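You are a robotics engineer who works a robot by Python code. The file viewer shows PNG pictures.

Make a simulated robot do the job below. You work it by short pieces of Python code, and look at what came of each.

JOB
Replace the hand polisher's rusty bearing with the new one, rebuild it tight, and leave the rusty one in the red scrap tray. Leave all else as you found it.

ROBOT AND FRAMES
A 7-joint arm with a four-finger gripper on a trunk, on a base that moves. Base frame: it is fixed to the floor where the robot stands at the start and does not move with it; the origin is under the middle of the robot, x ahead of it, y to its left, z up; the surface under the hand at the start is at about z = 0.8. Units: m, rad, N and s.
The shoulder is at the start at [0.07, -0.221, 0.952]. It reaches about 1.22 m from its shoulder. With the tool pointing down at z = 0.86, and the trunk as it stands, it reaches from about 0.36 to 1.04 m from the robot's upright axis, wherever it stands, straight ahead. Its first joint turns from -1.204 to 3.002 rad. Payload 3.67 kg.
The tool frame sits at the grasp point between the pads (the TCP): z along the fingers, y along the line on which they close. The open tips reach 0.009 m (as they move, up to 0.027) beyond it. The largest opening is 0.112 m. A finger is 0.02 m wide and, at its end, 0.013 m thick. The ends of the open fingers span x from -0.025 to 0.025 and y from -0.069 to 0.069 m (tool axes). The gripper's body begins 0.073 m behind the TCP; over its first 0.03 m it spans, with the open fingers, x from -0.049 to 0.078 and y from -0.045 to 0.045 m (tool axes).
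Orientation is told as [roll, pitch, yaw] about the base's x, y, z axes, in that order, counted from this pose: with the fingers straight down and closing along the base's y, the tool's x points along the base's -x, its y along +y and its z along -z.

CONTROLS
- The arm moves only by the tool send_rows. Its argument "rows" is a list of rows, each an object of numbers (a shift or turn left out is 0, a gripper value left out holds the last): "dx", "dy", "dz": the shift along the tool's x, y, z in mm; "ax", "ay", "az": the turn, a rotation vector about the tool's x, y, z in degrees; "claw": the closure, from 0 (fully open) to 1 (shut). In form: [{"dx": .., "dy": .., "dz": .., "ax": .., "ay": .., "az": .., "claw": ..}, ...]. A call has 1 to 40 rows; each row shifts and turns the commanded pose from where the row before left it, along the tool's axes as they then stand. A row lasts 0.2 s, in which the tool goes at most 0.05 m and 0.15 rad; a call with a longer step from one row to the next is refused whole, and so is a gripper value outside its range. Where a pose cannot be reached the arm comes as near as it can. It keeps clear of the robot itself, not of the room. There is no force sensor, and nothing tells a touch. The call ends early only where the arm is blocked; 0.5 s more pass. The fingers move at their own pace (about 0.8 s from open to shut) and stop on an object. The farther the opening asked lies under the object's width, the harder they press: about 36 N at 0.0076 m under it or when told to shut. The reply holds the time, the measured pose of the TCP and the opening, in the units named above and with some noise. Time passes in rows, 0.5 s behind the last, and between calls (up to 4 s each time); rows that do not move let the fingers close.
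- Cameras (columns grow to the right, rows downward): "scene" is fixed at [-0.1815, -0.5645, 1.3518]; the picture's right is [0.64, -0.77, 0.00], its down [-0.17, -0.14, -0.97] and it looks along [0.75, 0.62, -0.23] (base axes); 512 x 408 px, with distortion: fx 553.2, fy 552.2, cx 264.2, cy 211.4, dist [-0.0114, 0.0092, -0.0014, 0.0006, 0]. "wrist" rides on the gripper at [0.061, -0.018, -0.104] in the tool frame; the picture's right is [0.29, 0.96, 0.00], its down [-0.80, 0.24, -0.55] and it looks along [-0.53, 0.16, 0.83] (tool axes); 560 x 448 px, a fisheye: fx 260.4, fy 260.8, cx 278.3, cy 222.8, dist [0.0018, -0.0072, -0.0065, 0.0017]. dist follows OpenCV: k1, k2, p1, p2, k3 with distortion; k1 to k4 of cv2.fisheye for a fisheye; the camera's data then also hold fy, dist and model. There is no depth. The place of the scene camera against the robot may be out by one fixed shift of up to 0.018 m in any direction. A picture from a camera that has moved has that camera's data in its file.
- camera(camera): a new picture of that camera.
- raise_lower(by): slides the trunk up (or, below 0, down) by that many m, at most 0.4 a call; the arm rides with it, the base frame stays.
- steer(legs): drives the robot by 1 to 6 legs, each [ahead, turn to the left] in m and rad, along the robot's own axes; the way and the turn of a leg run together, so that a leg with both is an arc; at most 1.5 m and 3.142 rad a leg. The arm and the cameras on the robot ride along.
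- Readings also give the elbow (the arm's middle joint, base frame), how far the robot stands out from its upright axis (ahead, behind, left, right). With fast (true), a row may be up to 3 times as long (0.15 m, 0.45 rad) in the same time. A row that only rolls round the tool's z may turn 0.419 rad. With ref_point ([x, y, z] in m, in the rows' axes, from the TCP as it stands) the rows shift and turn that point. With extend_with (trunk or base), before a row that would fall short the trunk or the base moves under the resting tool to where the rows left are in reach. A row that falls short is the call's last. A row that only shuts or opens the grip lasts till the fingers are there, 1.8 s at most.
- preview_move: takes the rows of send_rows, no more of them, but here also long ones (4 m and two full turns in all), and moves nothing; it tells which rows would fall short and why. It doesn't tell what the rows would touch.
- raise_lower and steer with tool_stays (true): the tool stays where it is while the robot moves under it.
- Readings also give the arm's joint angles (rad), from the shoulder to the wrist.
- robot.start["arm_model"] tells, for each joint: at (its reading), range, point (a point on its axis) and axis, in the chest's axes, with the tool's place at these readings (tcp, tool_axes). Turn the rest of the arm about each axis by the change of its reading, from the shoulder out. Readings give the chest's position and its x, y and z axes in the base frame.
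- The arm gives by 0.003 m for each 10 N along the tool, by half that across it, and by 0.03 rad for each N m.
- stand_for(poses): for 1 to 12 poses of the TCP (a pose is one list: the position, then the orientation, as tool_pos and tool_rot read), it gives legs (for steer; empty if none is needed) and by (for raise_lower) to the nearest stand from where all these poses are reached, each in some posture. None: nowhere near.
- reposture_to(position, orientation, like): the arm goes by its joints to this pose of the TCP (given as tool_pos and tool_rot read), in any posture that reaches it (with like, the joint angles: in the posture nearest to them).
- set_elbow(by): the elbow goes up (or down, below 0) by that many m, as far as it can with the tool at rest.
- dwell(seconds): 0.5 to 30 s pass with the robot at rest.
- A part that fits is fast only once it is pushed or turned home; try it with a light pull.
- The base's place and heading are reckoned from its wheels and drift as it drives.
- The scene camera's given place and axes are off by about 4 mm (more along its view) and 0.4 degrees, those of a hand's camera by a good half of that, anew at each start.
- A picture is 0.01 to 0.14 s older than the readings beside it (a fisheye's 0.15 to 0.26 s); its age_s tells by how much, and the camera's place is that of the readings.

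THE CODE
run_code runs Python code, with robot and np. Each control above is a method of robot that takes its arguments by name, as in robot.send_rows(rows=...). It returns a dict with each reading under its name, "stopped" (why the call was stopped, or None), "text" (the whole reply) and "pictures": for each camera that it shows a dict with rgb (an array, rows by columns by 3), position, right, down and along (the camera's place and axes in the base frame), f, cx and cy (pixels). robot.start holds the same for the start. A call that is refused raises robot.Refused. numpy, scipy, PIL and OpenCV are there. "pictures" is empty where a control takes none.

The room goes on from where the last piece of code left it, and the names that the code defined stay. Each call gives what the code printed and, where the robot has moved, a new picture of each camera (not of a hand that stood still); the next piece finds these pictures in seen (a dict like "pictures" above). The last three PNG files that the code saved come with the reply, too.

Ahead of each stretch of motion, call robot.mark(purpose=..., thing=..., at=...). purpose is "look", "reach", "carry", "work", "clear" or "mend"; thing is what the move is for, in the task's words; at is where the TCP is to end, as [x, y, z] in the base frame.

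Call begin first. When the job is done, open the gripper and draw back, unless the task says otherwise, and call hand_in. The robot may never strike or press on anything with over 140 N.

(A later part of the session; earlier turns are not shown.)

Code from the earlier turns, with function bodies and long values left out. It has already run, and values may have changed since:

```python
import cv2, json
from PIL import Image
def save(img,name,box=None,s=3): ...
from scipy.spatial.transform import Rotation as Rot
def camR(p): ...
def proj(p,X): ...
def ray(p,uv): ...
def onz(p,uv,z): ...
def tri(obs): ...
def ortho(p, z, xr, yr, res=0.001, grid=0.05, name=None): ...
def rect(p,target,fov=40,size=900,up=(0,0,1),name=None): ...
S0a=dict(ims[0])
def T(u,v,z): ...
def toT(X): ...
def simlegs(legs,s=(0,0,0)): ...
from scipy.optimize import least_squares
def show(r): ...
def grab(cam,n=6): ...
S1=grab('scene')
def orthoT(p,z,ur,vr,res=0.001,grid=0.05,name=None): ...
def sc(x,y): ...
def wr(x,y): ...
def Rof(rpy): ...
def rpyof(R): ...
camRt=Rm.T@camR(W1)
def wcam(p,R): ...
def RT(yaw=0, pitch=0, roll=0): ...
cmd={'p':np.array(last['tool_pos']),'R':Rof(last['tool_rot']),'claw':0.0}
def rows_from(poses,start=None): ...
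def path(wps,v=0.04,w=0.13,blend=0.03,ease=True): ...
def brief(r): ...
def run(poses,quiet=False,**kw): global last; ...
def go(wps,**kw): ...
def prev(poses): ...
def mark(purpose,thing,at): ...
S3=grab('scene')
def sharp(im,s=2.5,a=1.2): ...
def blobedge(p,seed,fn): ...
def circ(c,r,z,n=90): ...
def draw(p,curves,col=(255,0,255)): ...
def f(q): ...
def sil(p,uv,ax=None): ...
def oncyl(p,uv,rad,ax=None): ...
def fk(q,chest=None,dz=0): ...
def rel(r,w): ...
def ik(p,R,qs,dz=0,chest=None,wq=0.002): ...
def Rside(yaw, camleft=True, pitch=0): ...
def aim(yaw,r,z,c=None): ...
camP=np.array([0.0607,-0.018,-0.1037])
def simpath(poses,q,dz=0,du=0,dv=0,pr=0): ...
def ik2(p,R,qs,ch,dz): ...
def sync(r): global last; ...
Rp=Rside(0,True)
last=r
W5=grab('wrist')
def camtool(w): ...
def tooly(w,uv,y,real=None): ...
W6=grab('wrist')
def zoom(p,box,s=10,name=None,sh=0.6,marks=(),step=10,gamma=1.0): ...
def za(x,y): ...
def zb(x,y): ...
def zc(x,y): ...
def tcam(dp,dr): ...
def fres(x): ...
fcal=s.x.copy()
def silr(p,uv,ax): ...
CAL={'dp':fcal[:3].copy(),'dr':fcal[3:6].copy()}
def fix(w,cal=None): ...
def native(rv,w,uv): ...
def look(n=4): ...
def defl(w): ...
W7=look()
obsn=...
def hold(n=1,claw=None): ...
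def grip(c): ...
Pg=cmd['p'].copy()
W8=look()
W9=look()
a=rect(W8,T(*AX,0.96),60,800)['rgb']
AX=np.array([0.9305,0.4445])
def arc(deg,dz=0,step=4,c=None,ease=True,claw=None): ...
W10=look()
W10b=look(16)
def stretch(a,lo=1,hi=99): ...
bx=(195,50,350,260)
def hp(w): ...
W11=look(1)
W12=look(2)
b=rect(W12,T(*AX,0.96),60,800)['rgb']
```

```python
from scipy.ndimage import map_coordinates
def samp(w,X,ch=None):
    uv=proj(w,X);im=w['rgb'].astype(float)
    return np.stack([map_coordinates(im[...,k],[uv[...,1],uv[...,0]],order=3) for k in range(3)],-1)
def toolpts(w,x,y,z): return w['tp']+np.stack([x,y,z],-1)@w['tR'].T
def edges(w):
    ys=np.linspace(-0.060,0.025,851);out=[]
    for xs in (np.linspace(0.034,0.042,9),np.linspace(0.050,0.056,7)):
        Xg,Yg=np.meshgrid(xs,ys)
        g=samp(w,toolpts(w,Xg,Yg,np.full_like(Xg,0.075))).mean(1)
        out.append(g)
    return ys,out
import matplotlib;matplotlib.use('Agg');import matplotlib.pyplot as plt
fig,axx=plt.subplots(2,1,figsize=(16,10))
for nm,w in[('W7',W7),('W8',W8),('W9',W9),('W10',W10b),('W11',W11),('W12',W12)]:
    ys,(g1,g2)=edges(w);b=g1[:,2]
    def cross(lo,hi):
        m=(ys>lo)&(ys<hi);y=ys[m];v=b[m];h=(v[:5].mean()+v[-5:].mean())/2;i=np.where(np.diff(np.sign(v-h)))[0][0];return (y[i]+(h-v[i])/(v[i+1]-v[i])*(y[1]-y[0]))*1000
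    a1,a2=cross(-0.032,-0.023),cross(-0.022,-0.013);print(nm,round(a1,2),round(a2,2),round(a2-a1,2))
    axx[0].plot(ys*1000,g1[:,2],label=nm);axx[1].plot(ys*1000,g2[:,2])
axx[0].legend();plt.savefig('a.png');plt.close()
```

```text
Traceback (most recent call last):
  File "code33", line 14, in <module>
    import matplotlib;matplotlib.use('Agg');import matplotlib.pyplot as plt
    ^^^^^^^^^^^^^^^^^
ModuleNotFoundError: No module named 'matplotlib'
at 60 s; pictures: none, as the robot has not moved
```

```python
def gap(w):
    ys,(g1,g2)=edges(w);b=g1[:,2]
    def cross(lo,hi):
        m=(ys>lo)&(ys<hi);y=ys[m];v=b[m];h=(v[:5].mean()+v[-5:].mean())/2;i=np.where(np.diff(np.sign(v-h)))[0][0];return (y[i]+(h-v[i])/(v[i+1]-v[i])*(y[1]-y[0]))*1000
    return cross(-0.032,-0.023),cross(-0.022,-0.013)
for nm,w in[('W7',W7),('W8',W8),('W9',W9),('W10',W10b),('W11',W11),('W12',W12)]:
    a1,a2=gap(w);print(nm,round(a1,2),round(a2,2),round(a2-a1,2))
ys,(g1,g2)=edges(W12);print(np.round(g1[250:520:10,2]))
```

```text
W7 -27.65 -17.71 9.94
W8 -27.58 -18.11 9.47
W9 -27.56 -18.17 9.4
W10 -27.88 -18.24 9.63
W11 -28.04 -18.19 9.85
W12 -28.05 -18.17 9.88
[ 27.  25.  23.  25.  21.  13.  22.  89. 142. 145. 145. 144. 144. 144. 145. 145. 132.  70.  27.  20.  20.  20.  20.  19.  20.  19.  20.]
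at 60 s; pictures: none, as the robot has not moved
```

```python
def wrench(w):
    d=cmd['R'].T@(w['tp']-cmd['p'])*1000;a=cmd['R'].T@np.degrees(Rot.from_matrix(w['tR']@cmd['R'].T).as_rotvec())
    p=np.array(last['tool_pos']);d2=cmd['R'].T@(p-cmd['p'])*1000
    a2=cmd['R'].T@np.degrees(Rot.from_matrix(Rof(last['tool_rot'])@cmd['R'].T).as_rotvec())
    print('tool-axes defl mm',np.round(d,2),np.round(d2,2),'deg',np.round(a,2),np.round(a2,2))
mark('work','backing plate',aim(55,0.079,0.970))
run(arc(25,step=4))
W13=look(2);wrench(W13);print(gap(W13),np.diff(gap(W13)))
b=rect(W13,T(*AX,0.96),60,800)['rgb']
Image.fromarray(np.hstack([a,b])).save('a.png')
```

```text
t 62.7 stop None T [0.8854 0.3843 0.97  ] ypr [-33.8  -0.1  90. ] err mm [-0.8  4.1 -0. ] deg [0.  0.1 1.2] open 0.0353 q [1.18, 1.169, 1.176, 2.007, -2.004, 0.588, 1.491] trunk [-0.8, 0.04]
tool-axes defl mm [1.87 0.5  5.  ] [ 3.06 -0.    2.9 ] deg [0.22 1.23 0.01] [0.05 1.17 0.11]
(np.float64(-28.01304119308789), np.float64(-18.083750449023803)) [9.9293]
at 64 s; pictures: scene, wrist, a.png
```

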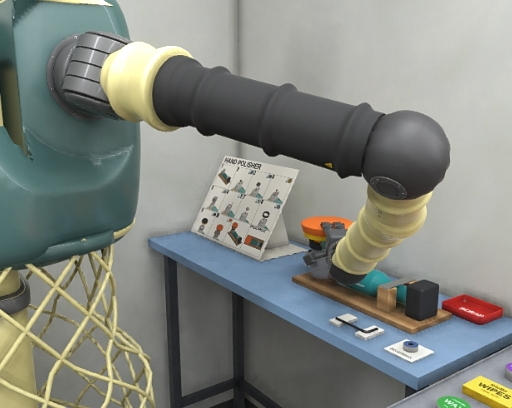

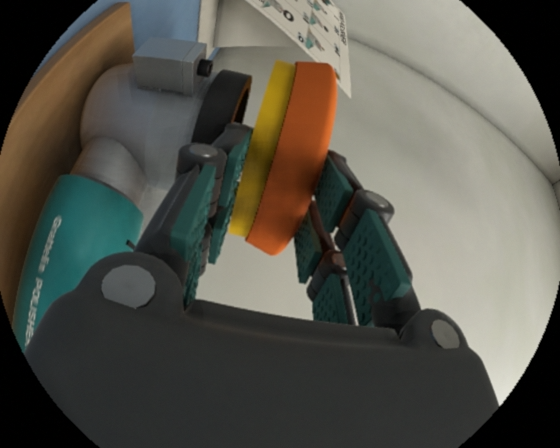

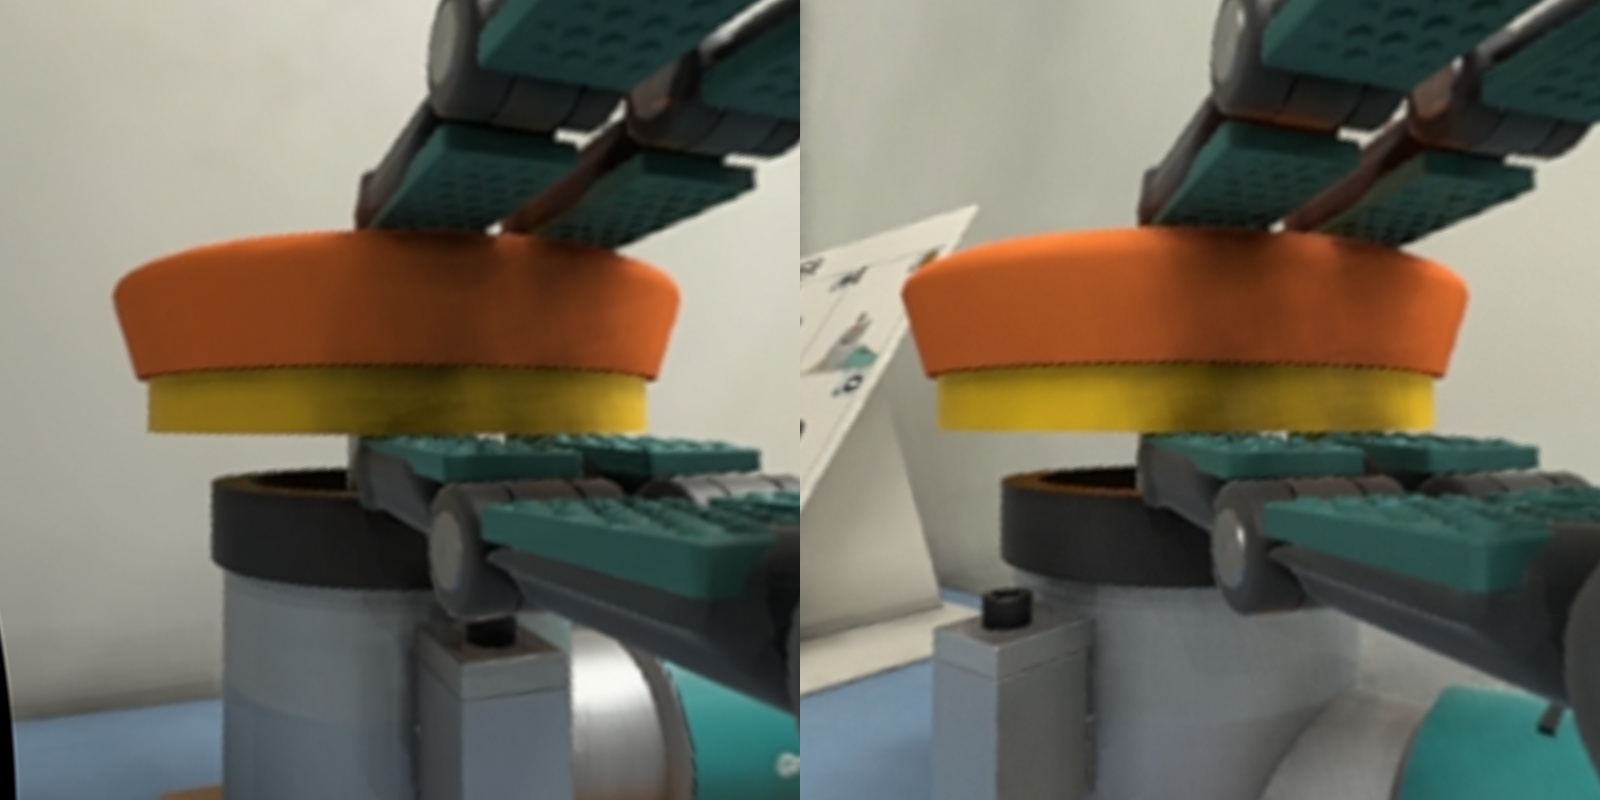

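```python
LG=T(0.872,0.445,0.90)
views={'W5':fix(W5),'W7':W7,'W10':W10b,'W11':W11,'W12':W12,'W13':W13}
RV={}
def tile(ims,nc=3):
    while len(ims)%nc: ims=ims+[np.zeros_like(ims[0])]
    return np.vstack([np.hstack(ims[i:i+nc]) for i in range(0,len(ims),nc)])
def lab(im,t):
    im=np.ascontiguousarray(im).copy();cv2.putText(im,t,(5,18),0,0.6,(255,255,0),2);return im
ims=[]
for k,w in views.items():
    d=np.linalg.norm(LG-w['position']);RV[k]=rect(w,LG,np.degrees(2*np.arctan(0.04/d)),550)
    ims.append(lab((255*(sharp(RV[k]['rgb'],5,0.8)/255.)**0.7).astype(np.uint8),k))
Image.fromarray(tile(ims)).save('a.png')
```

```text
at 64 s; pictures: a.png
```

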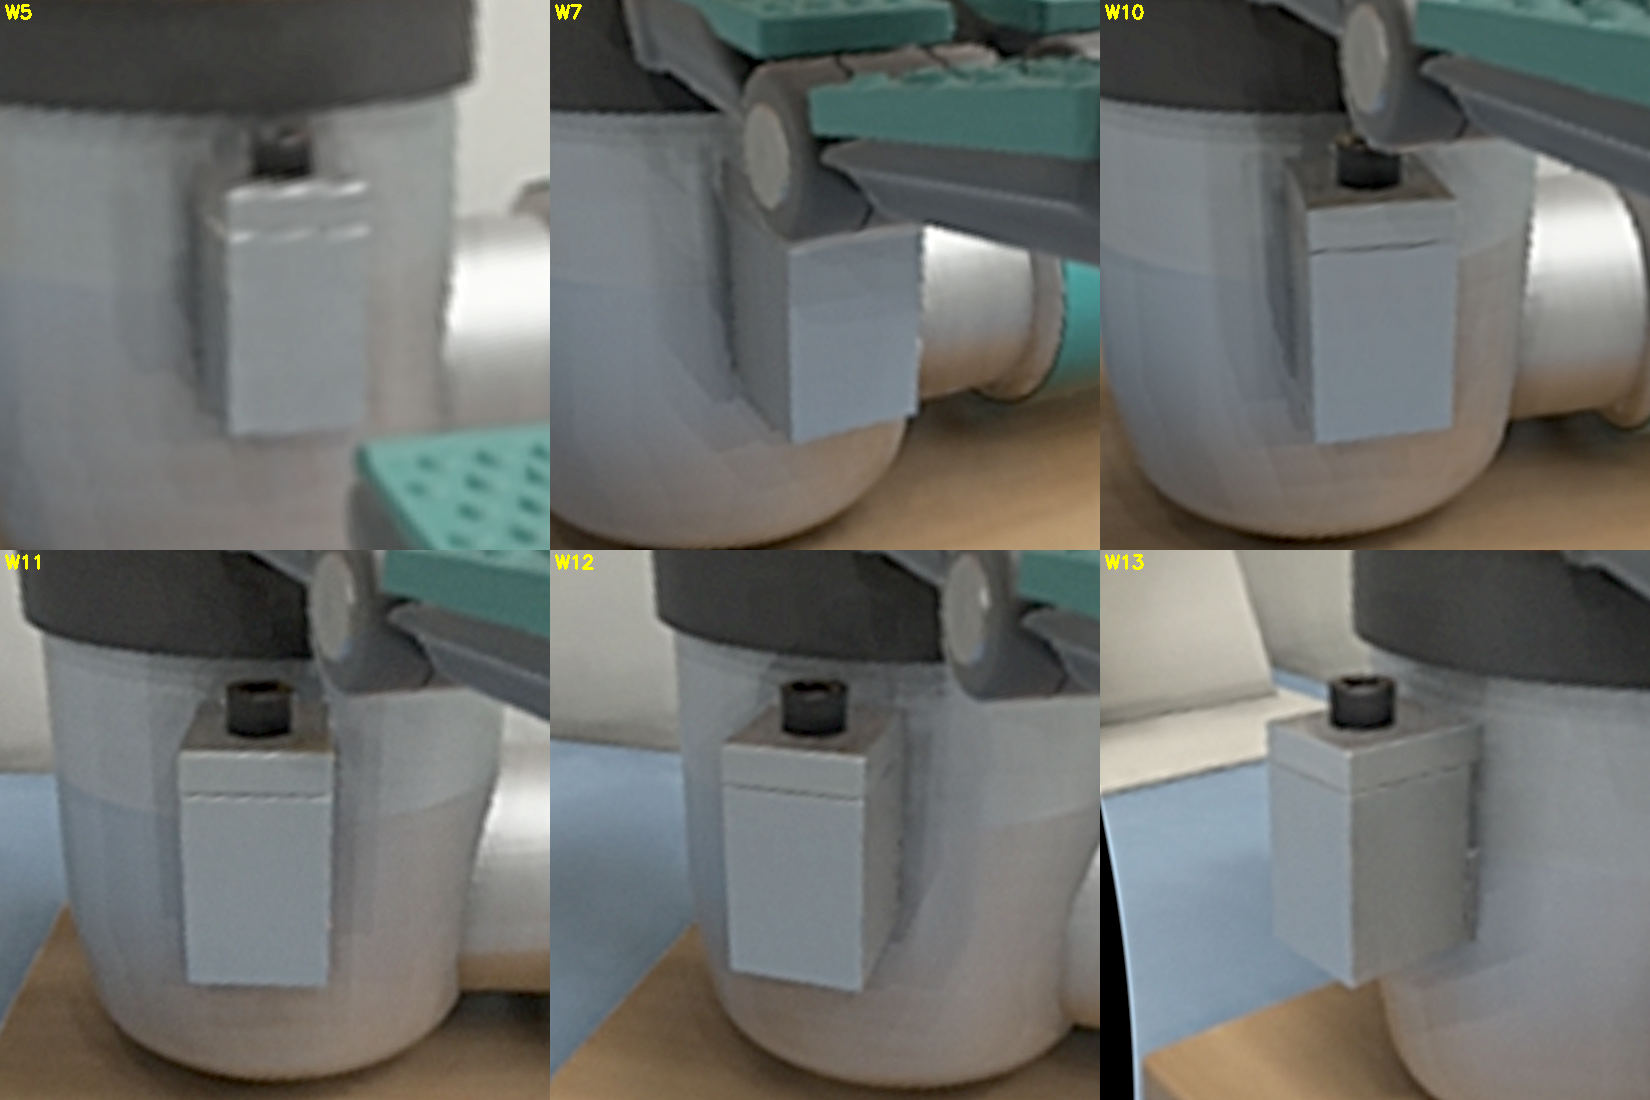

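```python
VIEWS={};OBS=[];SIL=[]
def addview(k,w): VIEWS[k]=w.get('raw',w)
for k,w in views.items(): addview(k,w)
addview('W6',W6)
names=list(views)
def addtile(feat,pts,names,RV,size=550,nc=3):
    for x,y in pts:
        k=names[int(y//size)*nc+int(x//size)];OBS.append((k,feat,native(RV[k],fix(VIEWS[k],RV[k].get('cal')),(x%size,y%size))))
addtile('lugTL',[(228,193),(1307,208),(180,754),(723,745),(1269,728)],names,RV)
addtile('lugTR',[(368,186),(1456,199),(334,754),(866,756),(1351,751)],names,RV)
addtile('lugBL',[(232,434),(793,441),(1316,442),(188,982),(731,967),(1274,935)],names,RV)
addtile('lugBR',[(367,425),(916,411),(1451,426),(327,984),(862,990),(1352,987)],names,RV)
addtile('scrF',[(282,137),(259,688),(813,687),(1362,683)],names,RV)
SIL=[({id(W5):'W5',id(W6):'W6',id(W7):'W7'}[id(p)],uv,sg,['plate','ring','pad'][k]) for p,uv,sg,k in obsn]
for k,w,pts in [('W12',W12,[((143,400),1,'plate'),((639,400),-1,'plate'),((207,520),1,'ring'),((107,295),1,'pad'),((673,295),-1,'pad')]),('W13',W13,[((138,400),1,'plate'),((634,400),-1,'plate'),((202,520),1,'ring'),((102,295),1,'pad'),((668,295),-1,'pad')])]:
    rv=rect(w,T(*AX,0.96),60,800)
    for uv,sg,nm in pts: SIL.append((k,native(rv,w,uv),sg,nm))
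def BA(usef=1.0,pr=True,sig=(0.0005,0.0009),calprior=0.003):
    vs=list(VIEWS);fs=sorted({o[1] for o in OBS});rs=sorted({o[3] for o in SIL})
    base={k:camtool(VIEWS[k]) for k in vs}
    X0=[tri([(fix(VIEWS[k]),uv) for k,f,uv in OBS if f==g])[0] for g in fs]
    x0=np.r_[CAL['dp'],CAL['dr'],fcal[6:],AX,[0.06]*len(rs),np.ravel(X0),np.zeros(6*len(vs))]
    i1=17+len(rs);i2=i1+3*len(fs)
    def cams(x):
        C={};Mc=Rot.from_rotvec(x[3:6]).as_matrix()@camRt
        for j,k in enumerate(vs):
            e=x[i2+6*j:i2+6*j+6];p,R=base[k];R=Rot.from_rotvec(e[3:]).as_matrix()@R;p=p+e[:3]
            q=dict(VIEWS[k]);q['raw']=VIEWS[k];q['tp']=p;q['tR']=R;q['position']=p+R@(camP+x[:3]);q['right'],q['down'],q['along']=(R@Mc).T;C[k]=q
        return C
    def f(x):
        C=cams(x);X=dict(zip(fs,x[i1:i2].reshape(-1,3)));o=[]
        for k,g,uv in OBS: o+=list((proj(C[k],X[g])-uv)/0.4)
        for k,uv,sg,g in SIL: o.append((silr(C[k],uv,x[15:17])-sg*x[17+rs.index(g)])/np.linalg.norm(toT(C[k]['position'])[:2]-x[15:17])*260/0.4)
        e=x[i2:].reshape(-1,6)
        return np.r_[o,usef*fres(x[:15])[:-8]/0.6,x[:3]/calprior,x[3:6]/0.005,(x[8]-0.009)/0.003,x[11]/0.001,(e[:,:3]/sig[0]).ravel(),(e[:,3:]/sig[1]).ravel()]
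    s=least_squares(f,x0,x_scale=0.001);x=s.x;sd=np.sqrt(np.diag(np.linalg.pinv(s.jac.T@s.jac)))
    out=dict(cal={'dp':x[:3],'dr':x[3:6]},ax=x[15:17],X=dict(zip(fs,toT(x[i1:i2].reshape(-1,3)))),cams=cams(x),x=x,res=s.fun)
    if pr:
        print('cost',round(s.cost,1),'n',len(s.fun),'cal',np.round(x[:6]*1000,2),'sd',np.round(sd[:6]*1000,2));print('fingers',np.round(x[6:15]*1000,1));print('axis',x[15:17],dict(zip(rs,np.round(x[17:i1],4))))
        for g in fs: print(g,out['X'][g])
        r=s.fun[:2*len(OBS)].reshape(-1,2)*0.4;print('rms px',r.std().round(2),'worst',[(OBS[i][:2],r[i].round(1)) for i in np.argsort(-np.abs(r).max(1))[:3]])
    return out
B0=BA(0.01);B1=BA(1.0)
```

```text
cost 19.2 n 183 cal [-3.65  0.51  3.21 -6.49  3.03  0.55] sd [1.   2.68 1.49 3.64 3.72 2.89]
fingers [25.5  5.4  9.  27.3 44.5  0.  25.2  5.6  3.2]
axis [0.9265 0.4479] {'pad': np.float64(0.0692), 'plate': np.float64(0.0615), 'ring': np.float64(0.0468)}
lugBL [0.8588 0.4571 0.8788]
lugBR [0.8593 0.4374 0.8785]
lugTL [0.8598 0.4571 0.9126]
lugTR [0.8598 0.4374 0.9131]
scrF [0.8691 0.4475 0.9189]
rms px 0.26 worst [(('W13', 'lugTL'), array([1. , 0.5])), (('W10', 'lugTL'), array([-0.7, -0.1])), (('W13', 'lugTR'), array([-0.6, -0.1]))]
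cost 42.8 n 183 cal [-4.19  2.25  3.62 -6.93 -0.7  -3.02] sd [0.35 0.3  1.33 2.03 2.58 1.4 ]
fingers [25.2  5.4  8.6 25.9 44.8  0.7 24.8  5.5  1.8]
axis [0.9265 0.4468] {'pad': np.float64(0.069), 'plate': np.float64(0.0614), 'ring': np.float64(0.0467)}
lugBL [0.8592 0.456  0.8809]
lugBR [0.8596 0.4363 0.8807]
lugTL [0.8602 0.4561 0.9146]
lugTR [0.86   0.4364 0.9151]
scrF [0.8694 0.4465 0.9209]
rms px 0.27 worst [(('W13', 'lugTL'), array([1.1, 0.5])), (('W10', 'lugTL'), array([-0.7, -0.1])), (('W13', 'lugTR'), array([-0.6, -0.1]))]
at 64 s; pictures: none, as the robot has not moved
```

```python
CAL=B1['cal'];AX=B1['ax'].copy()
def cl_(op): return 1-op/0.1121
def sidearc(a0,a1,r,z0,z1,claw,step=7.5):
    n=max(1,int(np.ceil(abs(a1-a0)/step)));wt=np.ones(n+1);wt[0]=wt[-1]=0.5
    return [(aim(a0+(a1-a0)*s_,r,z0+(z1-z0)*s_),Rside(a0+(a1-a0)*s_),claw) for s_ in np.cumsum(wt)/wt.sum()]
co=cl_(0.048)
back=[(aim(55,0.077,0.970),Rside(55),co)]*2+sidearc(55,-45,0.077,0.970,0.970,co)
prev(back+sidearc(-45,70,0.077,0.970,0.970,1.0))
q=np.array(last['joint angles']);ch=(np.array(last['chest position']),np.array(last['chest axes']).T)
Q,e=simpath(back+sidearc(-45,70,0.077,0.970,0.970,1.0),q,pr=4)
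```

```text
every row is in reach
0 [ 1.16  1.18  1.19  2.02 -1.97  0.59  1.45] 0.0 elb [ 0.53 -0.12  1.25] wr [0.76 0.2  0.97]
4 [ 1.04  1.15  1.25  2.16 -1.32  0.75  0.77] 0.0 elb [ 0.53 -0.11  1.22] wr [0.69 0.27 0.97]
8 [ 0.9   0.93  1.32  2.26 -0.91  1.38  0.3 ] 0.0 elb [ 0.58 -0.05  1.13] wr [0.63 0.4  0.97]
12 [ 0.78  0.63  1.48  2.15 -0.81  1.94  0.09] 0.0 elb [0.63 0.07 1.04] wr [0.65 0.55 0.97]
16 [ 0.37  0.3   2.05  1.93 -1.19  1.96 -0.26] 0.0 elb [0.52 0.23 0.89] wr [0.72 0.66 0.97]
20 [ 0.34  0.57  1.97  2.15 -1.04  1.62 -0.15] 0.0 elb [0.49 0.1  0.93] wr [0.65 0.55 0.97]
24 [ 0.38  0.92  1.91  2.26 -0.97  1.1   0.1 ] 0.0 elb [ 0.46 -0.05  1.04] wr [0.63 0.4  0.97]
28 [ 0.47  1.15  1.92  2.16 -1.38  0.5   0.7 ] 0.0 elb [ 0.45 -0.11  1.14] wr [0.69 0.26 0.97]
32 [ 1.04  1.17  1.4   1.9  -2.54  0.6   2.  ] 0.0 elb [ 0.52 -0.12  1.23] wr [0.81 0.17 0.97]
33 [ 1.1   1.15  1.35  1.86 -2.63  0.65  2.1 ] 0.0 elb [ 0.54 -0.11  1.24] wr [0.82 0.17 0.97]
at 66 s; pictures: scene, wrist
```

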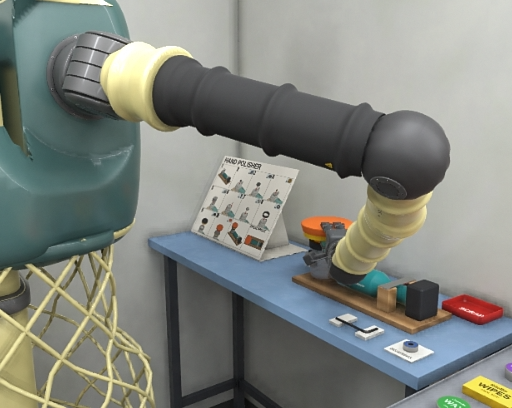

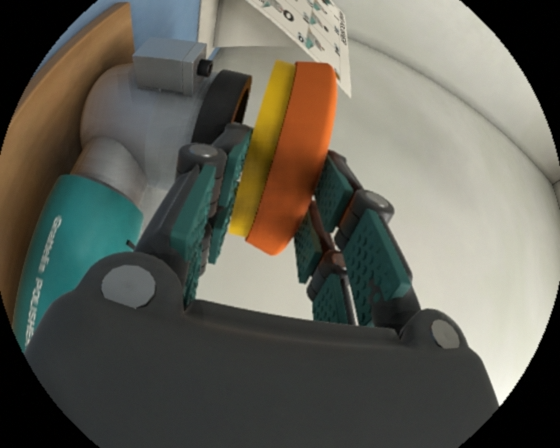

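```python
mark('work','backing plate',aim(68,0.074,0.972))
run(sidearc(56,68,0.074,0.970,0.9725,1.0,step=4))
W14=look(2);wrench(W14);print(gap(W14),np.diff(gap(W14)))
```

```text
t 67.9 stop None T [0.8997 0.3787 0.969 ] ypr [-21.8  -0.1  89.8] err mm [ 0.9  0.5 -3.5] deg [-0.1  0.2  0.2] open 0.0353 q [1.339, 1.117, 1.033, 1.887, -2.37, 0.693, 1.887] trunk [-0.8, 0.04]
tool-axes defl mm [-0.86 -1.77  0.03] [-0.7 -3.5  0.8] deg [0.36 0.13 0.02] [0.16 0.2  0.11]
(np.float64(-27.868273451807614), np.float64(-18.141851027453242)) [9.7264]
at 69 s; pictures: scene, wrist
```

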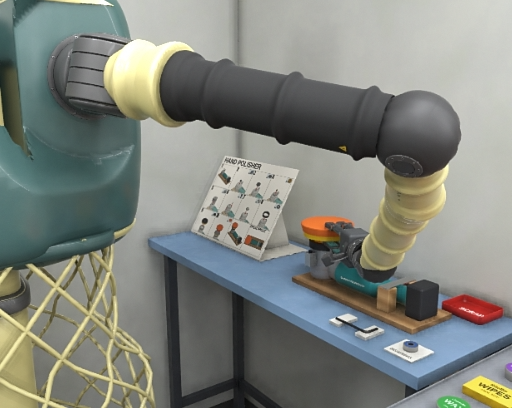

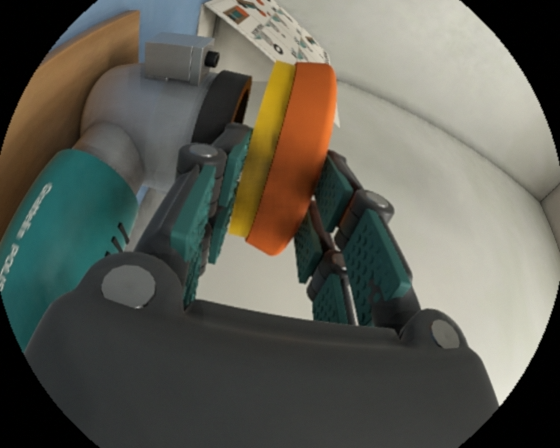

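```python
mark('reach','backing plate',aim(-42,0.075,0.970))
run([(aim(68,0.0755,0.970),Rside(68),co)]*2+sidearc(68,-42,0.0755,0.970,0.970,co,step=8))
W15=look(2);wrench(W15);print(gap(W15),np.diff(gap(W15)))
rv=rect(W15,T(*AX,0.96),60,800,name='a.png')
```

```text
t 73.5 stop None T [0.8722 0.4971 0.969 ] ypr [-132.1    0.2   89.9] err mm [ 1.8 -0.2 -1. ] deg [-0.1  0.2 -0.1] open 0.0478 q [0.45, 0.365, 1.941, 1.96, -1.1, 2.009, -0.211] trunk [-0.8, 0.04]
tool-axes defl mm [-0.54 -0.12  2.86] [ 1.08 -1.    1.47] deg [ 0.21 -0.07 -0.33] [ 0.1  -0.15 -0.17]
(np.float64(-26.908593441554324), np.float64(-16.665074244878376)) [10.2435]
at 74 s; pictures: scene, wrist, a.png
```

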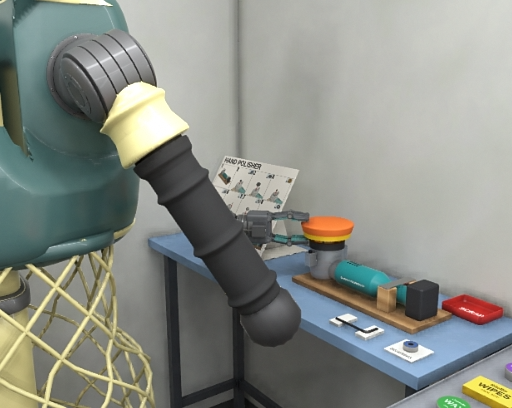

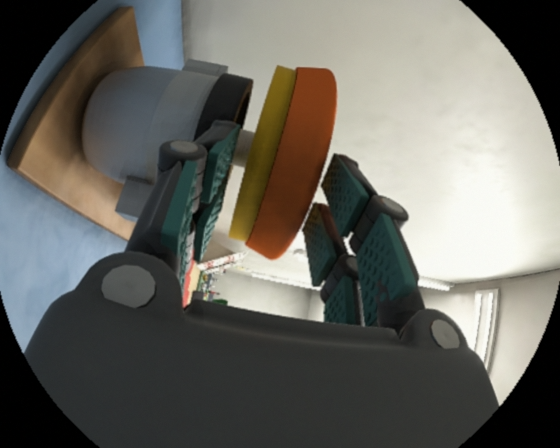

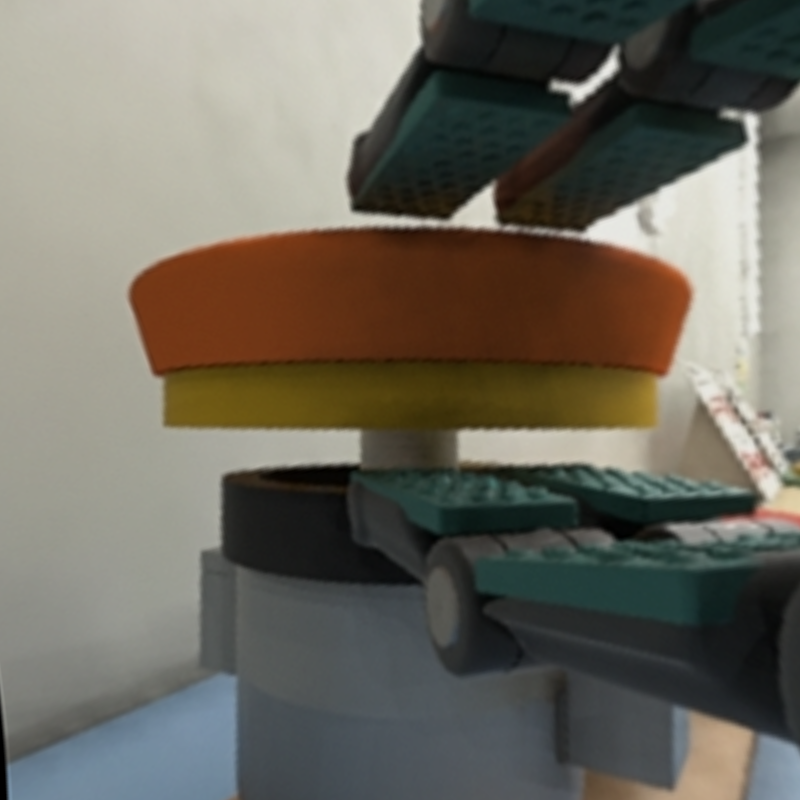

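```python
def platec(w,rad=0.0614,y=-0.012):
    # plate centre in the tool frame from its two side edges
    o=w['tR'].T@(w['position']-w['tp']);out=[]
    for xs in (np.linspace(0.045,0.085,400),np.linspace(-0.060,-0.11,400)):
        g=samp(w,toolpts(w,xs,np.full_like(xs,y),np.full_like(xs,0.075)));yel=(g[:,0]+g[:,1])/2-g[:,2]
        i=np.argmin(np.gradient(cv2.GaussianBlur(g[:,2].reshape(-1,1),(0,0),2).ravel()*-1));out.append(xs[i])
    d=[np.array([x-o[0],0.075-o[2]]) for x in out];d=[v/np.linalg.norm(v) for v in d]
    m=d[0]+d[1];m/=np.linalg.norm(m);h=np.arccos(d[0]@m);return np.array([o[0],o[2]])+m*rad/np.sin(h)
for nm,w in [('W8',W8),('W12',W12),('W14',W14),('W15',W15)]:
    w=fix(w);c=platec(w);print(nm,c,toT(w['tp']+w['tR']@[c[0],0,c[1]]))
mark('work','backing plate',aim(68,0.074,0.9705))
grip(1.0)
run(sidearc(-42,68,0.074,0.970,0.9708,1.0,step=7))
W16=look(2);wrench(W16);print(gap(W16),np.diff(gap(W16)),platec(W16))
```

```text
W8 [0.0033 0.0738] [0.9259 0.4472 0.9693]
W12 [0.0014 0.0738] [0.927  0.4469 0.9702]
W14 [0.0012 0.0735] [0.9259 0.4465 0.9703]
W15 [-0.0023  0.0575] [0.9134 0.4548 0.9697]
t 78.7 stop None T [0.8721 0.4968 0.9701] ypr [-132.     0.1   90. ] err mm [ 1.7 -0.5  0.1] deg [-0.1  0.1 -0. ] open 0.0352 q [0.452, 0.365, 1.939, 1.96, -1.1, 2.009, -0.211] trunk [-0.8, 0.04]
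t 82.7 stop None T [0.8944 0.38   0.9707] ypr [-20.4  -0.1  90.2] err mm [-4.4  1.8 -0.1] deg [0.2 0.  1.6] open 0.0348 q [1.058, 1.162, 1.391, 1.885, -2.632, 0.63, 2.093] trunk [-0.8, 0.04]
tool-axes defl mm [4.17 0.24 0.23] [ 4.79 -0.1  -0.01] deg [ 0.    1.24 -0.04] [-0.18  1.58  0.12]
(np.float64(-29.185304343610635), np.float64(-17.97789898543136)) [11.2074] [-0.0056  0.074 ]
at 84 s; pictures: scene, wrist
```

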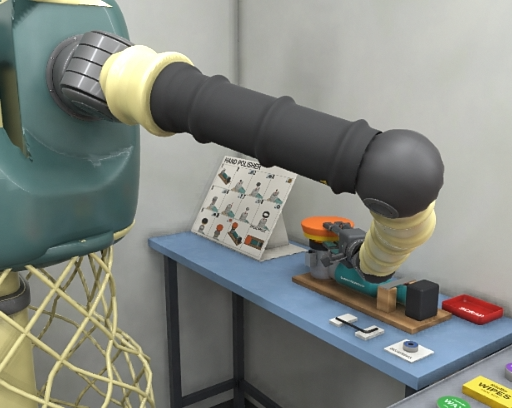

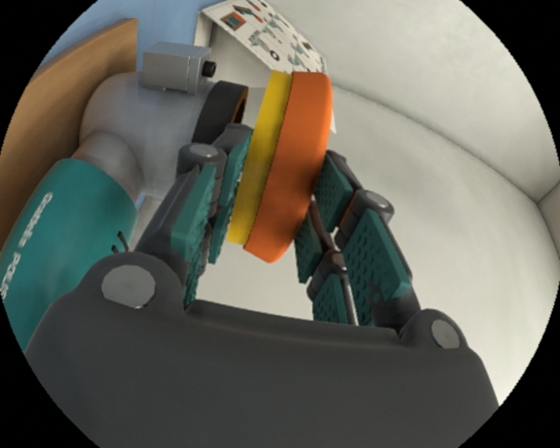

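```python
def platec(w,rad=0.0614,y=-0.012):
    o=w['tR'].T@(w['position']-w['tp']);out=[]
    for xs in (np.linspace(0.035,0.085,400),np.linspace(-0.055,-0.11,400)):
        g=samp(w,toolpts(w,xs,np.full_like(xs,y),np.full_like(xs,0.075)));k=(g[:,2]+5)/(g[:,0]+5)
        i=np.argmax(k>0.62);out.append(xs[i])
    d=[np.array([x-o[0],0.075-o[2]]) for x in out];d=[v/np.linalg.norm(v) for v in d]
    m=d[0]+d[1];m/=np.linalg.norm(m);h=np.arccos(d[0]@m);return np.array([o[0],o[2]])+m*rad/np.sin(h)
for nm,w in [('W8',W8),('W12',W12),('W14',W14),('W15',W15),('W16',W16)]:
    w=fix(w);c=platec(w);print(nm,c,toT(w['tp']+w['tR']@[c[0],0,c[1]]))
zc_=0.9715
mark('reach','backing plate',aim(-36,0.075,zc_))
run([(aim(68,0.075,zc_),Rside(68),co)]*2+sidearc(68,-36,0.075,zc_,zc_,co,step=8))
W17=look(1);print(gap(W17),np.diff(gap(W17)),platec(W17))
mark('work','backing plate',aim(68,0.074,zc_+0.003))
grip(1.0)
run(sidearc(-36,68,0.074,zc_,zc_+0.003,1.0,step=5.5))
W18=look(1);wrench(W18);print(gap(W18),np.diff(gap(W18)),platec(W18))
```

```text
W8 [0.0032 0.0736] [0.9257 0.447  0.9693]
W12 [0.0013 0.0731] [0.9264 0.4465 0.9702]
W14 [0.0011 0.0733] [0.9259 0.4463 0.9703]
W15 [-0.0021  0.0734] [0.9252 0.4443 0.9696]
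W16 [-0.0055  0.0731] [0.926  0.4463 0.971 ]
t 88.3 stop None T [0.8661 0.4897 0.971 ] ypr [-126.1   -0.    89.9] err mm [ 0.2 -1.2 -0.5] deg [ 0.1  0.1 -0.1] open 0.0477 q [0.428, 0.421, 1.936, 2.023, -1.08, 1.92, -0.199] trunk [-0.8, 0.04]
(np.float64(-28.29155570185968), np.float64(-17.965228928915472)) [10.3263] [-0.001   0.0744]
t 93.4 stop None T [0.8668 0.4907 0.9711] ypr [-126.     0.1   89.8] err mm [ 0.9 -0.2 -0.4] deg [0.  0.2 0. ] open 0.0351 q [0.429, 0.421, 1.936, 2.023, -1.077, 1.92, -0.201] trunk [-0.8, 0.04]
t 98.2 stop None T [0.8976 0.379  0.9717] ypr [-21.   -0.1  89.5] err mm [-1.2  0.8 -2.8] deg [-0.4  0.2  1. ] open 0.0351 q [1.061, 1.164, 1.389, 1.888, -2.627, 0.614, 2.089] trunk [-0.8, 0.04]
tool-axes defl mm [ 2.14 -3.35 -0.34] [ 1.39 -2.8   0.26] deg [ 0.59  1.03 -0.02] [0.5  1.01 0.05]
(np.float64(-28.773448357483375), np.float64(-17.980662243142287)) [10.7928] [-0.003   0.0737]
at 99 s; pictures: scene, wrist
```

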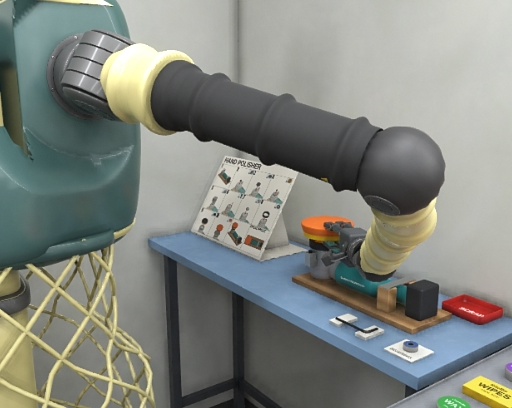

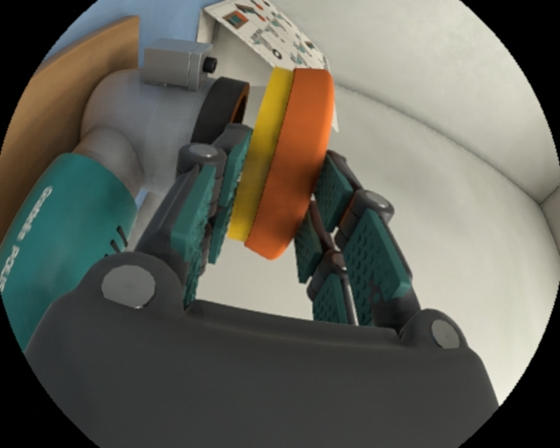

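```python
def edge1(s_,v):
    g=np.gradient(cv2.GaussianBlur(v.reshape(-1,1).astype(float),(0,0),4).ravel());g=np.abs(g);i=np.argmax(g[5:-5])+5
    m=(g>0.4*g[i])&(np.abs(np.arange(len(g))-i)<40);return (s_[m]*g[m]).sum()/g[m].sum()
def heights(w):
    c=platec(w);o=w['tR'].T@(w['position']-w['tp']);a0=np.arctan2(o[0]-c[0],o[2]-c[1])
    def prof(rad,lo,hi,ch,angs):
        ys=np.linspace(lo,hi,200);A_,Y=np.meshgrid(a0-np.radians(angs),ys)
        g=samp(w,toolpts(w,c[0]+rad*np.sin(A_),Y,c[1]+rad*np.cos(A_))).mean(1);return edge1(ys,g[:,ch])*1000
    pb=prof(0.0614,-0.023,-0.012,2,np.linspace(25,45,20));pt=prof(0.0645,-0.010,0.0,1,np.linspace(25,45,20))
    rb=prof(0.0467,-0.058,-0.042,2,np.linspace(25,55,20))
    return np.round([pb,pt,rb,pb-rb,pt-rb],2)
for nm,w,ang in [('W7',W7,0),('W8',W8,0),('W9',W9,0),('W12',W12,30),('W13',W13,55),('W14',W14,68),('W15',W15,68),('W16',W16,178),('W17',W17,178),('W18',W18,282)]:
    print(nm,ang,heights(fix(w)))
```

```text
W7 0 [-17.2   -5.59 -47.62  30.42  42.03]
W8 0 [-17.48  -5.99 -47.85  30.37  41.86]
W9 0 [-17.51  -6.   -47.87  30.36  41.87]
W12 30 [-17.58  -6.06 -47.95  30.37  41.88]
W13 55 [-17.5   -6.19 -47.93  30.43  41.74]
W14 68 [-17.55  -6.22 -48.06  30.5   41.83]
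W15 68 [-16.37  -4.74 -47.29  30.92  42.55]
W16 178 [-17.52  -6.14 -48.21  30.69  42.07]
W17 178 [-17.39  -5.73 -48.79  31.4   43.06]
W18 282 [-17.44  -6.14 -48.4   30.96  42.26]
at 99 s; pictures: none, as the robot has not moved
```

```python
S18=grab('scene',3)
def padtop(S,x0=305,x1=349):
    im=S['rgb'].astype(float)[208:223,x0:x1];k=im[...,0]-im[...,2]
    lo=k[:3].mean(0);hi=k[-1];return 223-((k-lo)/(hi-lo)).sum(0)
for S in(S0a,S1,S3,S18): print(np.round(padtop(S)[:22],1),padtop(S)[3:22].mean())
Image.fromarray(np.hstack([zoom(S3,(290,205,370,265),10),zoom(S18,(290,205,370,265),10)])).save('a.png')
```

```text
[219.1 218.7 218.4 218.1 217.9 217.7 217.5 217.3 217.2 217.1 217.  216.9 216.8 216.8 216.7 216.6 216.6 216.6 216.6 216.6 216.5 216.6] 217.00284866507317
[219.3 218.9 218.5 218.2 218.  217.8 217.6 217.5 217.4 217.3 217.2 217.  217.  216.9 216.8 216.8 216.8 216.8 216.8 216.8 216.8 216.8] 217.16688581784896
[219.2 218.8 218.4 218.2 218.  217.7 217.6 217.5 217.5 217.4 217.1 217.  216.9 216.8 216.8 216.7 216.7 216.7 216.8 216.7 216.7 216.7] 217.12901542589896
[218.8 218.4 218.1 217.8 217.5 217.3 217.1 217.  216.9 216.8 216.7 216.7 216.7 216.6 216.5 216.2 215.9 215.5 214.4 212.1 208.8 206.6] 215.418670984761
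at 102 s; pictures: a.png
```

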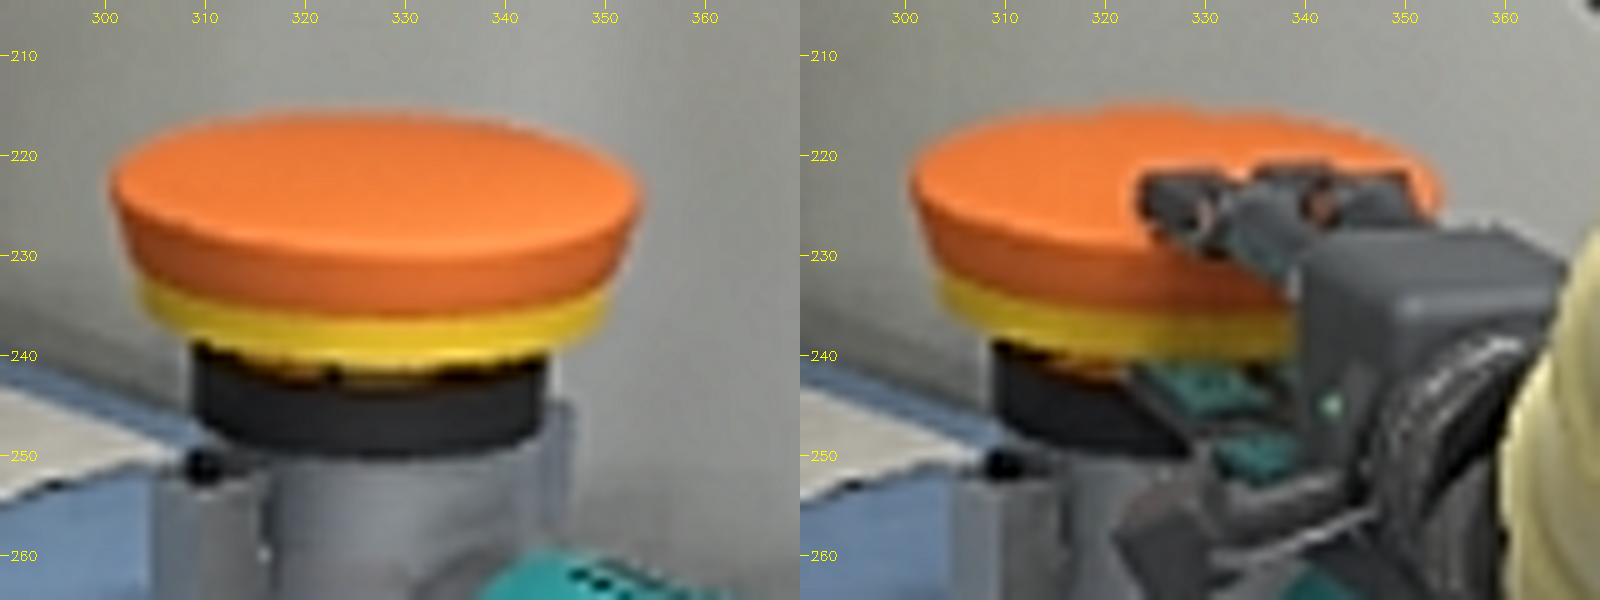

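```python
def stroke(zc_,a0=-36,a1=68,pull=0.002,step=7):
    mark('reach','backing plate',aim(a0,0.075,zc_))
    run([(aim(a1,0.075,zc_),Rside(a1),co)]*2+sidearc(a1,a0,0.075,zc_,zc_,co,step=8),quiet=True)
    S=grab('scene',3);print('pad rise mm',np.round(2.75*(padtop(S3)-padtop(S))[8:40].mean(),2))
    mark('work','backing plate',aim(a1,0.074,zc_+pull))
    run([(cmd['p'],cmd['R'],1.0)]*3+sidearc(a0,a1,0.074,zc_,zc_+pull,1.0,step=step))
    w=look(1);wrench(w);print(heights(w),platec(w));return w
W19=stroke(0.9715,pull=0.0025)
```

```text
pad rise mm 1.23
t 115.1 stop None T [0.8958 0.3787 0.972 ] ypr [-20.9  -0.2  89.4] err mm [-3.   0.5 -2. ] deg [-0.5  0.4  1.1] open 0.0352 q [1.037, 1.168, 1.424, 1.894, -2.648, 0.602, 2.11] trunk [-0.8, 0.04]
tool-axes defl mm [ 2.51 -3.    0.07] [ 2.96 -2.   -0.64] deg [0.81 1.03 0.02] [0.62 1.06 0.17]
[-17.53  -6.05 -48.96  31.43  42.91] [-0.0037  0.073 ]
at 116 s; pictures: scene, wrist
```

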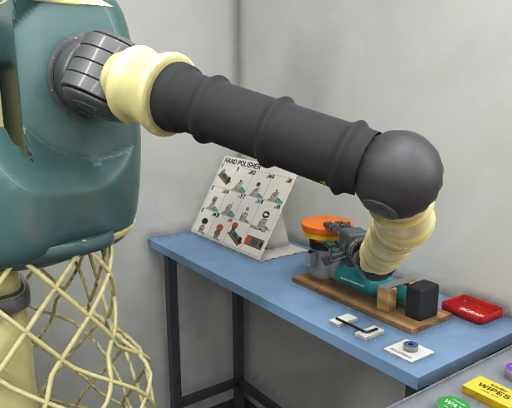

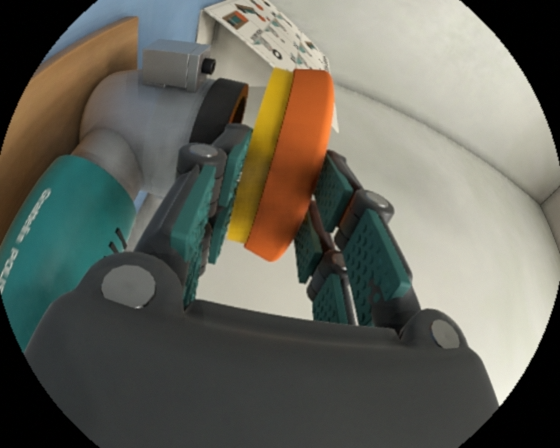

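```python
def ztip(op): return 0.027-0.055+np.sqrt(0.055**2-(op/2-0.015)**2)
ch=(np.array(last['chest position']),np.array(last['chest axes']).T)
out=path([(aim(68,0.076,0.972),Rside(68),co,0.001),(aim(66,0.118,0.976),Rside(66),co,0.02),(aim(62,0.125,1.06),Rside(62,pitch=10),cl_(0.085))],v=0.035)
Q,e=simpath(out,np.array(last['joint angles']),pr=3);qa=Q[-1]
Pt=T(*AX,1.055)
q,e=ik(Pt,RT(-75),np.array([1.6,0.8,1.1,1.95,-1.55,-1.15,2.7]));print(q,e)
for s_ in np.linspace(0,1,11):
    p,R,pts,_=fk(qa+(q-qa)*s_);print(round(s_,1),toT(p),toT(R[:,2]),toT(pts[3]),toT(pts[5]))
```

```text
0 [ 1.02  1.17  1.44  1.9  -2.62  0.6   2.08] 0.0 elb [ 0.52 -0.12  1.22] wr [0.82 0.17 0.97]
3 [ 1.02  1.19  1.44  1.9  -2.62  0.61  2.08] 0.0 elb [ 0.52 -0.12  1.23] wr [0.81 0.16 0.97]
6 [ 1.07  1.31  1.43  2.02 -2.64  0.5   2.14] 0.0 elb [ 0.47 -0.15  1.27] wr [0.78 0.14 1.03]
8 [ 1.22  1.38  1.38  2.14 -2.77  0.33  2.34] 0.0 elb [ 0.45 -0.16  1.3 ] wr [0.77 0.14 1.1 ]
[ 1.7662  0.724   1.1767  1.9716 -1.5359 -1.2714  2.5244] 5.522701256417493e-06
0.0 [0.8678 0.3364 1.06  ] [ 0.4624  0.8695 -0.1736] [ 0.4475 -0.1567  1.2994] [0.7655 0.1438 1.0985]
0.1 [0.9078 0.3509 1.0542] [ 0.529   0.8125 -0.2451] [ 0.4814 -0.1469  1.2958] [0.7907 0.1709 1.1085]
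0.2 [0.9402 0.3655 1.0467] [ 0.5681  0.7515 -0.3355] [ 0.5151 -0.1349  1.296 ] [0.8145 0.199  1.121 ]
0.3 [0.9645 0.3803 1.0382] [ 0.5784  0.687  -0.4398] [ 0.5484 -0.1209  1.2999] [0.8364 0.2281 1.1356]
0.4 [0.9803 0.395  1.0299] [ 0.5596  0.6182 -0.5519] [ 0.5807 -0.1049  1.3074] [0.8564 0.258  1.1521]
0.5 [0.9878 0.4089 1.0231] [ 0.513   0.543  -0.6648] [ 0.6116 -0.0869  1.3183] [0.8742 0.2885 1.1704]
0.6 [0.9874 0.4213 1.0192] [ 0.4412  0.4588 -0.7713] [ 0.6408 -0.067   1.3325] [0.8897 0.3196 1.19  ]
0.7 [0.9798 0.4317 1.0193] [ 0.3483  0.3633 -0.8641] [ 0.6678 -0.0454  1.3498] [0.9027 0.3511 1.2107]
0.8 [0.9662 0.4394 1.0247] [ 0.2397  0.2548 -0.9368] [ 0.6923 -0.0221  1.3699] [0.9132 0.3829 1.2322]
0.9 [0.948  0.4444 1.0364] [ 0.1214  0.1332 -0.9836] [0.714  0.0028 1.3923] [0.9212 0.4148 1.2543]
1.0 [0.9265 0.4468 1.055 ] [ 0. -0. -1.] [0.7326 0.0291 1.4169] [0.9266 0.4467 1.2765]
at 116 s; pictures: none, as the robot has not moved
```

```python
out=path([(aim(68,0.076,0.972),Rside(68),co,0.001),(aim(66,0.118,0.976),Rside(66),co,0.02),(aim(62,0.125,1.10),Rside(62,pitch=10),cl_(0.085))],v=0.04)
out=[(aim(68,0.075,0.972),Rside(68),co)]*2+path([(aim(66,0.118,0.976),Rside(66),co,0.02),(aim(62,0.125,1.10),Rside(62,pitch=10),cl_(0.085))],v=0.04)
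out=[(p,R,min(c,co)) for p,R,c in out]
Q,e=simpath(out,np.array(last['joint angles']));qa=Q[-1]
Pt=T(*AX,1.085);Y0=-85
q,e=ik(Pt,RT(Y0),np.array([1.7,0.8,1.1,1.95,-1.55,-1.25,2.7]));print(q,e)
tips=np.array([[x,y,0.02] for x in(-0.025,0.025) for y in(-0.056,0.056)])
mz=min((fk(qa+(q-qa)*s_)[0]+tips@fk(qa+(q-qa)*s_)[1].T)[:,2].min() for s_ in np.linspace(0,1,21));print(mz)
prev(out)
if mz>1.0:
    mark('reach','polishing pad',T(*AX,1.02))
    run(out)
    r=robot.reposture_to(position=[*map(float,Pt)],orientation=[*map(float,rpyof(RT(Y0)))],like=[*map(float,q)])
    last=r;cmd['p'],cmd['R']=Pt,RT(Y0);brief(r)
    W20=look(2);S20=grab('scene',3);print('pad rise mm',np.round(2.75*(padtop(S3)-padtop(S20))[8:40].mean(),2))
```

```text
[ 1.8055  0.7298  1.1904  1.9789 -1.495  -1.2987  2.6909] 2.231068687441124e-06
1.0035914002085127
every row is in reach
t 121.0 stop None T [0.8662 0.3357 1.1005] ypr [-28.2  -0.1  80. ] err mm [-1.6 -0.8  0.5] deg [ 0.1  0.  -0.2] open 0.0852 q [1.417, 1.414, 1.251, 2.183, -2.805, 0.305, 2.435] trunk [-0.8, 0.04]
t 124.4 stop None T [0.927  0.4471 1.0848] ypr [-84.8  -0.1   0. ] err mm [ 0.5  0.3 -0.2] deg [0.1 0.  0.2] open 0.0852 q [1.88, 0.702, 1.098, 1.976, -1.452, -1.234, 2.681] trunk [-0.8, 0.04]
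pad rise mm 1.01
at 124 s; pictures: scene, wrist
```

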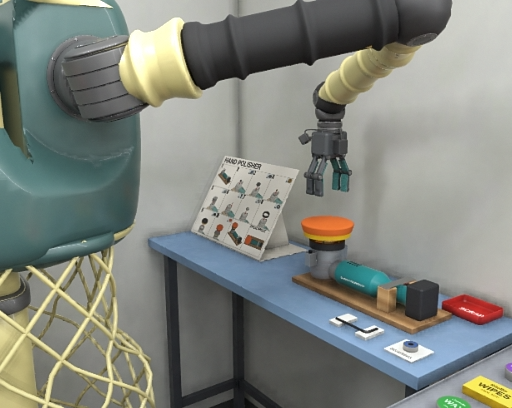

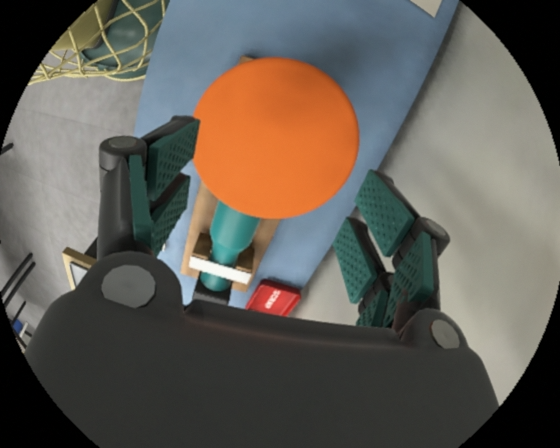

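```python
def rise(S,ref=S3):
    out=[]
    def e(S,k):
        im=S['rgb'].astype(float)
        if k==0:
            f=((im[...,0]-im[...,2])/(im.sum(2)))[211:222,312:343];return -((f-f[:2].mean(0))/(f[-2:].mean(0)-f[:2].mean(0))).sum(0).mean()
        if k==1:
            f=(im[...,1]/im[...,0])[232:240,318:337];return -((f-f[:2].mean(0))/(f[-2:].mean(0)-f[:2].mean(0))).sum(0).mean()
        if k==2:
            f=im[...,0][238:246,318:337];return -((f-f[:1].mean(0))/(f[-1:].mean(0)-f[:1].mean(0))).sum(0).mean()
    return np.round([2.75*(e(ref,k)-e(S,k)) for k in range(3)],2)
print(rise(S1),rise(S20))
def fitcirc(w,c0,r,z,sign=None,ch=None,span=0.004,angs=None,freer=False,freez=False,pr=True,n=72):
    """edge points near a level circle, then fit its centre (and radius or height)"""
    angs=np.linspace(0,360,n,endpoint=False) if angs is None else np.asarray(angs,float)
    c=np.array(c0,float)
    for it in range(2):
        s_=np.linspace(-span,span,81);E=[];G=[]
        for a in np.radians(angs):
            X=np.array([T(c[0]+(r+d)*np.cos(a),c[1]+(r+d)*np.sin(a),z) for d in s_]);g=samp(w,X)
            v=g.mean(1) if ch is None else g@np.array(ch,float)
            d=np.gradient(cv2.GaussianBlur(v.reshape(-1,1),(0,0),2).ravel());d=np.abs(d) if sign is None else d*sign
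            i=np.argmax(d[3:-3])+3
            if d[i]<=0: continue
            lo=i;hi=i
            while lo>0 and d[lo-1]>0.5*d[i]: lo-=1
            while hi<80 and d[hi+1]>0.5*d[i]: hi+=1
            t=(s_[lo:hi+1]*d[lo:hi+1]).sum()/d[lo:hi+1].sum();E.append(proj(w,T(c[0]+(r+t)*np.cos(a),c[1]+(r+t)*np.sin(a),z)));G.append(d[i])
        E=np.array(E);G=np.array(G);E=E[G>0.3*np.median(G)];D=toT(np.array([ray(w,u) for u in E]));o=toT(w['position'])
        def f(x):
            zz=x[2] if freez else z;rr=x[2] if freer else r
            P=o+D*((zz-o[2])/D[:,2])[:,None];return (np.hypot(P[:,0]-x[0],P[:,1]-x[1])-rr)*1000
        s=least_squares(f,[*c]+([z] if freez else [r] if freer else []),loss='cauchy',f_scale=0.3,x_scale=0.001);c=s.x[:2]
        if freez: z=s.x[2]
        if freer: r=s.x[2]
    if pr: print('centre',np.round(c,4),'r',round(r,4),'z',round(z,4),'mad',round(float(np.median(np.abs(s.fun))),2),len(E))
    return dict(c=c,r=r,z=z,E=E)
f20=fitcirc(W20,AX,0.069,0.9865,sign=-1,ch=(1,0,-1),span=0.006,freer=True)
```

```text
[-0.04  0.03  0.16] [1.57 1.24 0.83]
centre [0.9259 0.4462] r 0.0685 z 0.9865 mad 0.09 71
at 124 s; pictures: none, as the robot has not moved
```

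```python
AX=np.array([0.9262,0.4466])
def rollrows(deg,step=18,claw=None,start=None):
    p,R=(cmd['p'],cmd['R']) if start is None else start
    n=max(1,int(np.ceil(abs(deg)/step)));wt=np.ones(n+(1 if n>2 else 0))
    if n>2: wt[0]=wt[-1]=0.5
    return [(p,R@Rot.from_rotvec([0,0,-np.radians(deg*s_)]).as_matrix(),cmd['claw'] if claw is None else claw) for s_ in np.cumsum(wt)/wt.sum()]
mark('work','polishing pad and backing plate',T(*AX,1.004))
go([(T(*AX,1.018),RT(-95)),(T(*AX,1.004),RT(-95),None,0.005)],v=0.03)
W21=look(1);wrench(W21)
```

```text
t 126.8 stop None T [0.9266 0.4477 1.0098] ypr [-95.  -0.   0.] err mm [0.4 1.1 5.8] deg [0. 0. 0.] open 0.0866 q [1.792, 0.674, 1.042, 1.95, -1.546, -1.148, 2.882] trunk [-0.8, 0.04]
tool-axes defl mm [-0.04  0.11 -4.81] [ 1.18  0.32 -5.8 ] deg [ 0.19  0.03 -0.18] [ 0.    0.   -0.04]
at 127 s; pictures: scene, wrist
```

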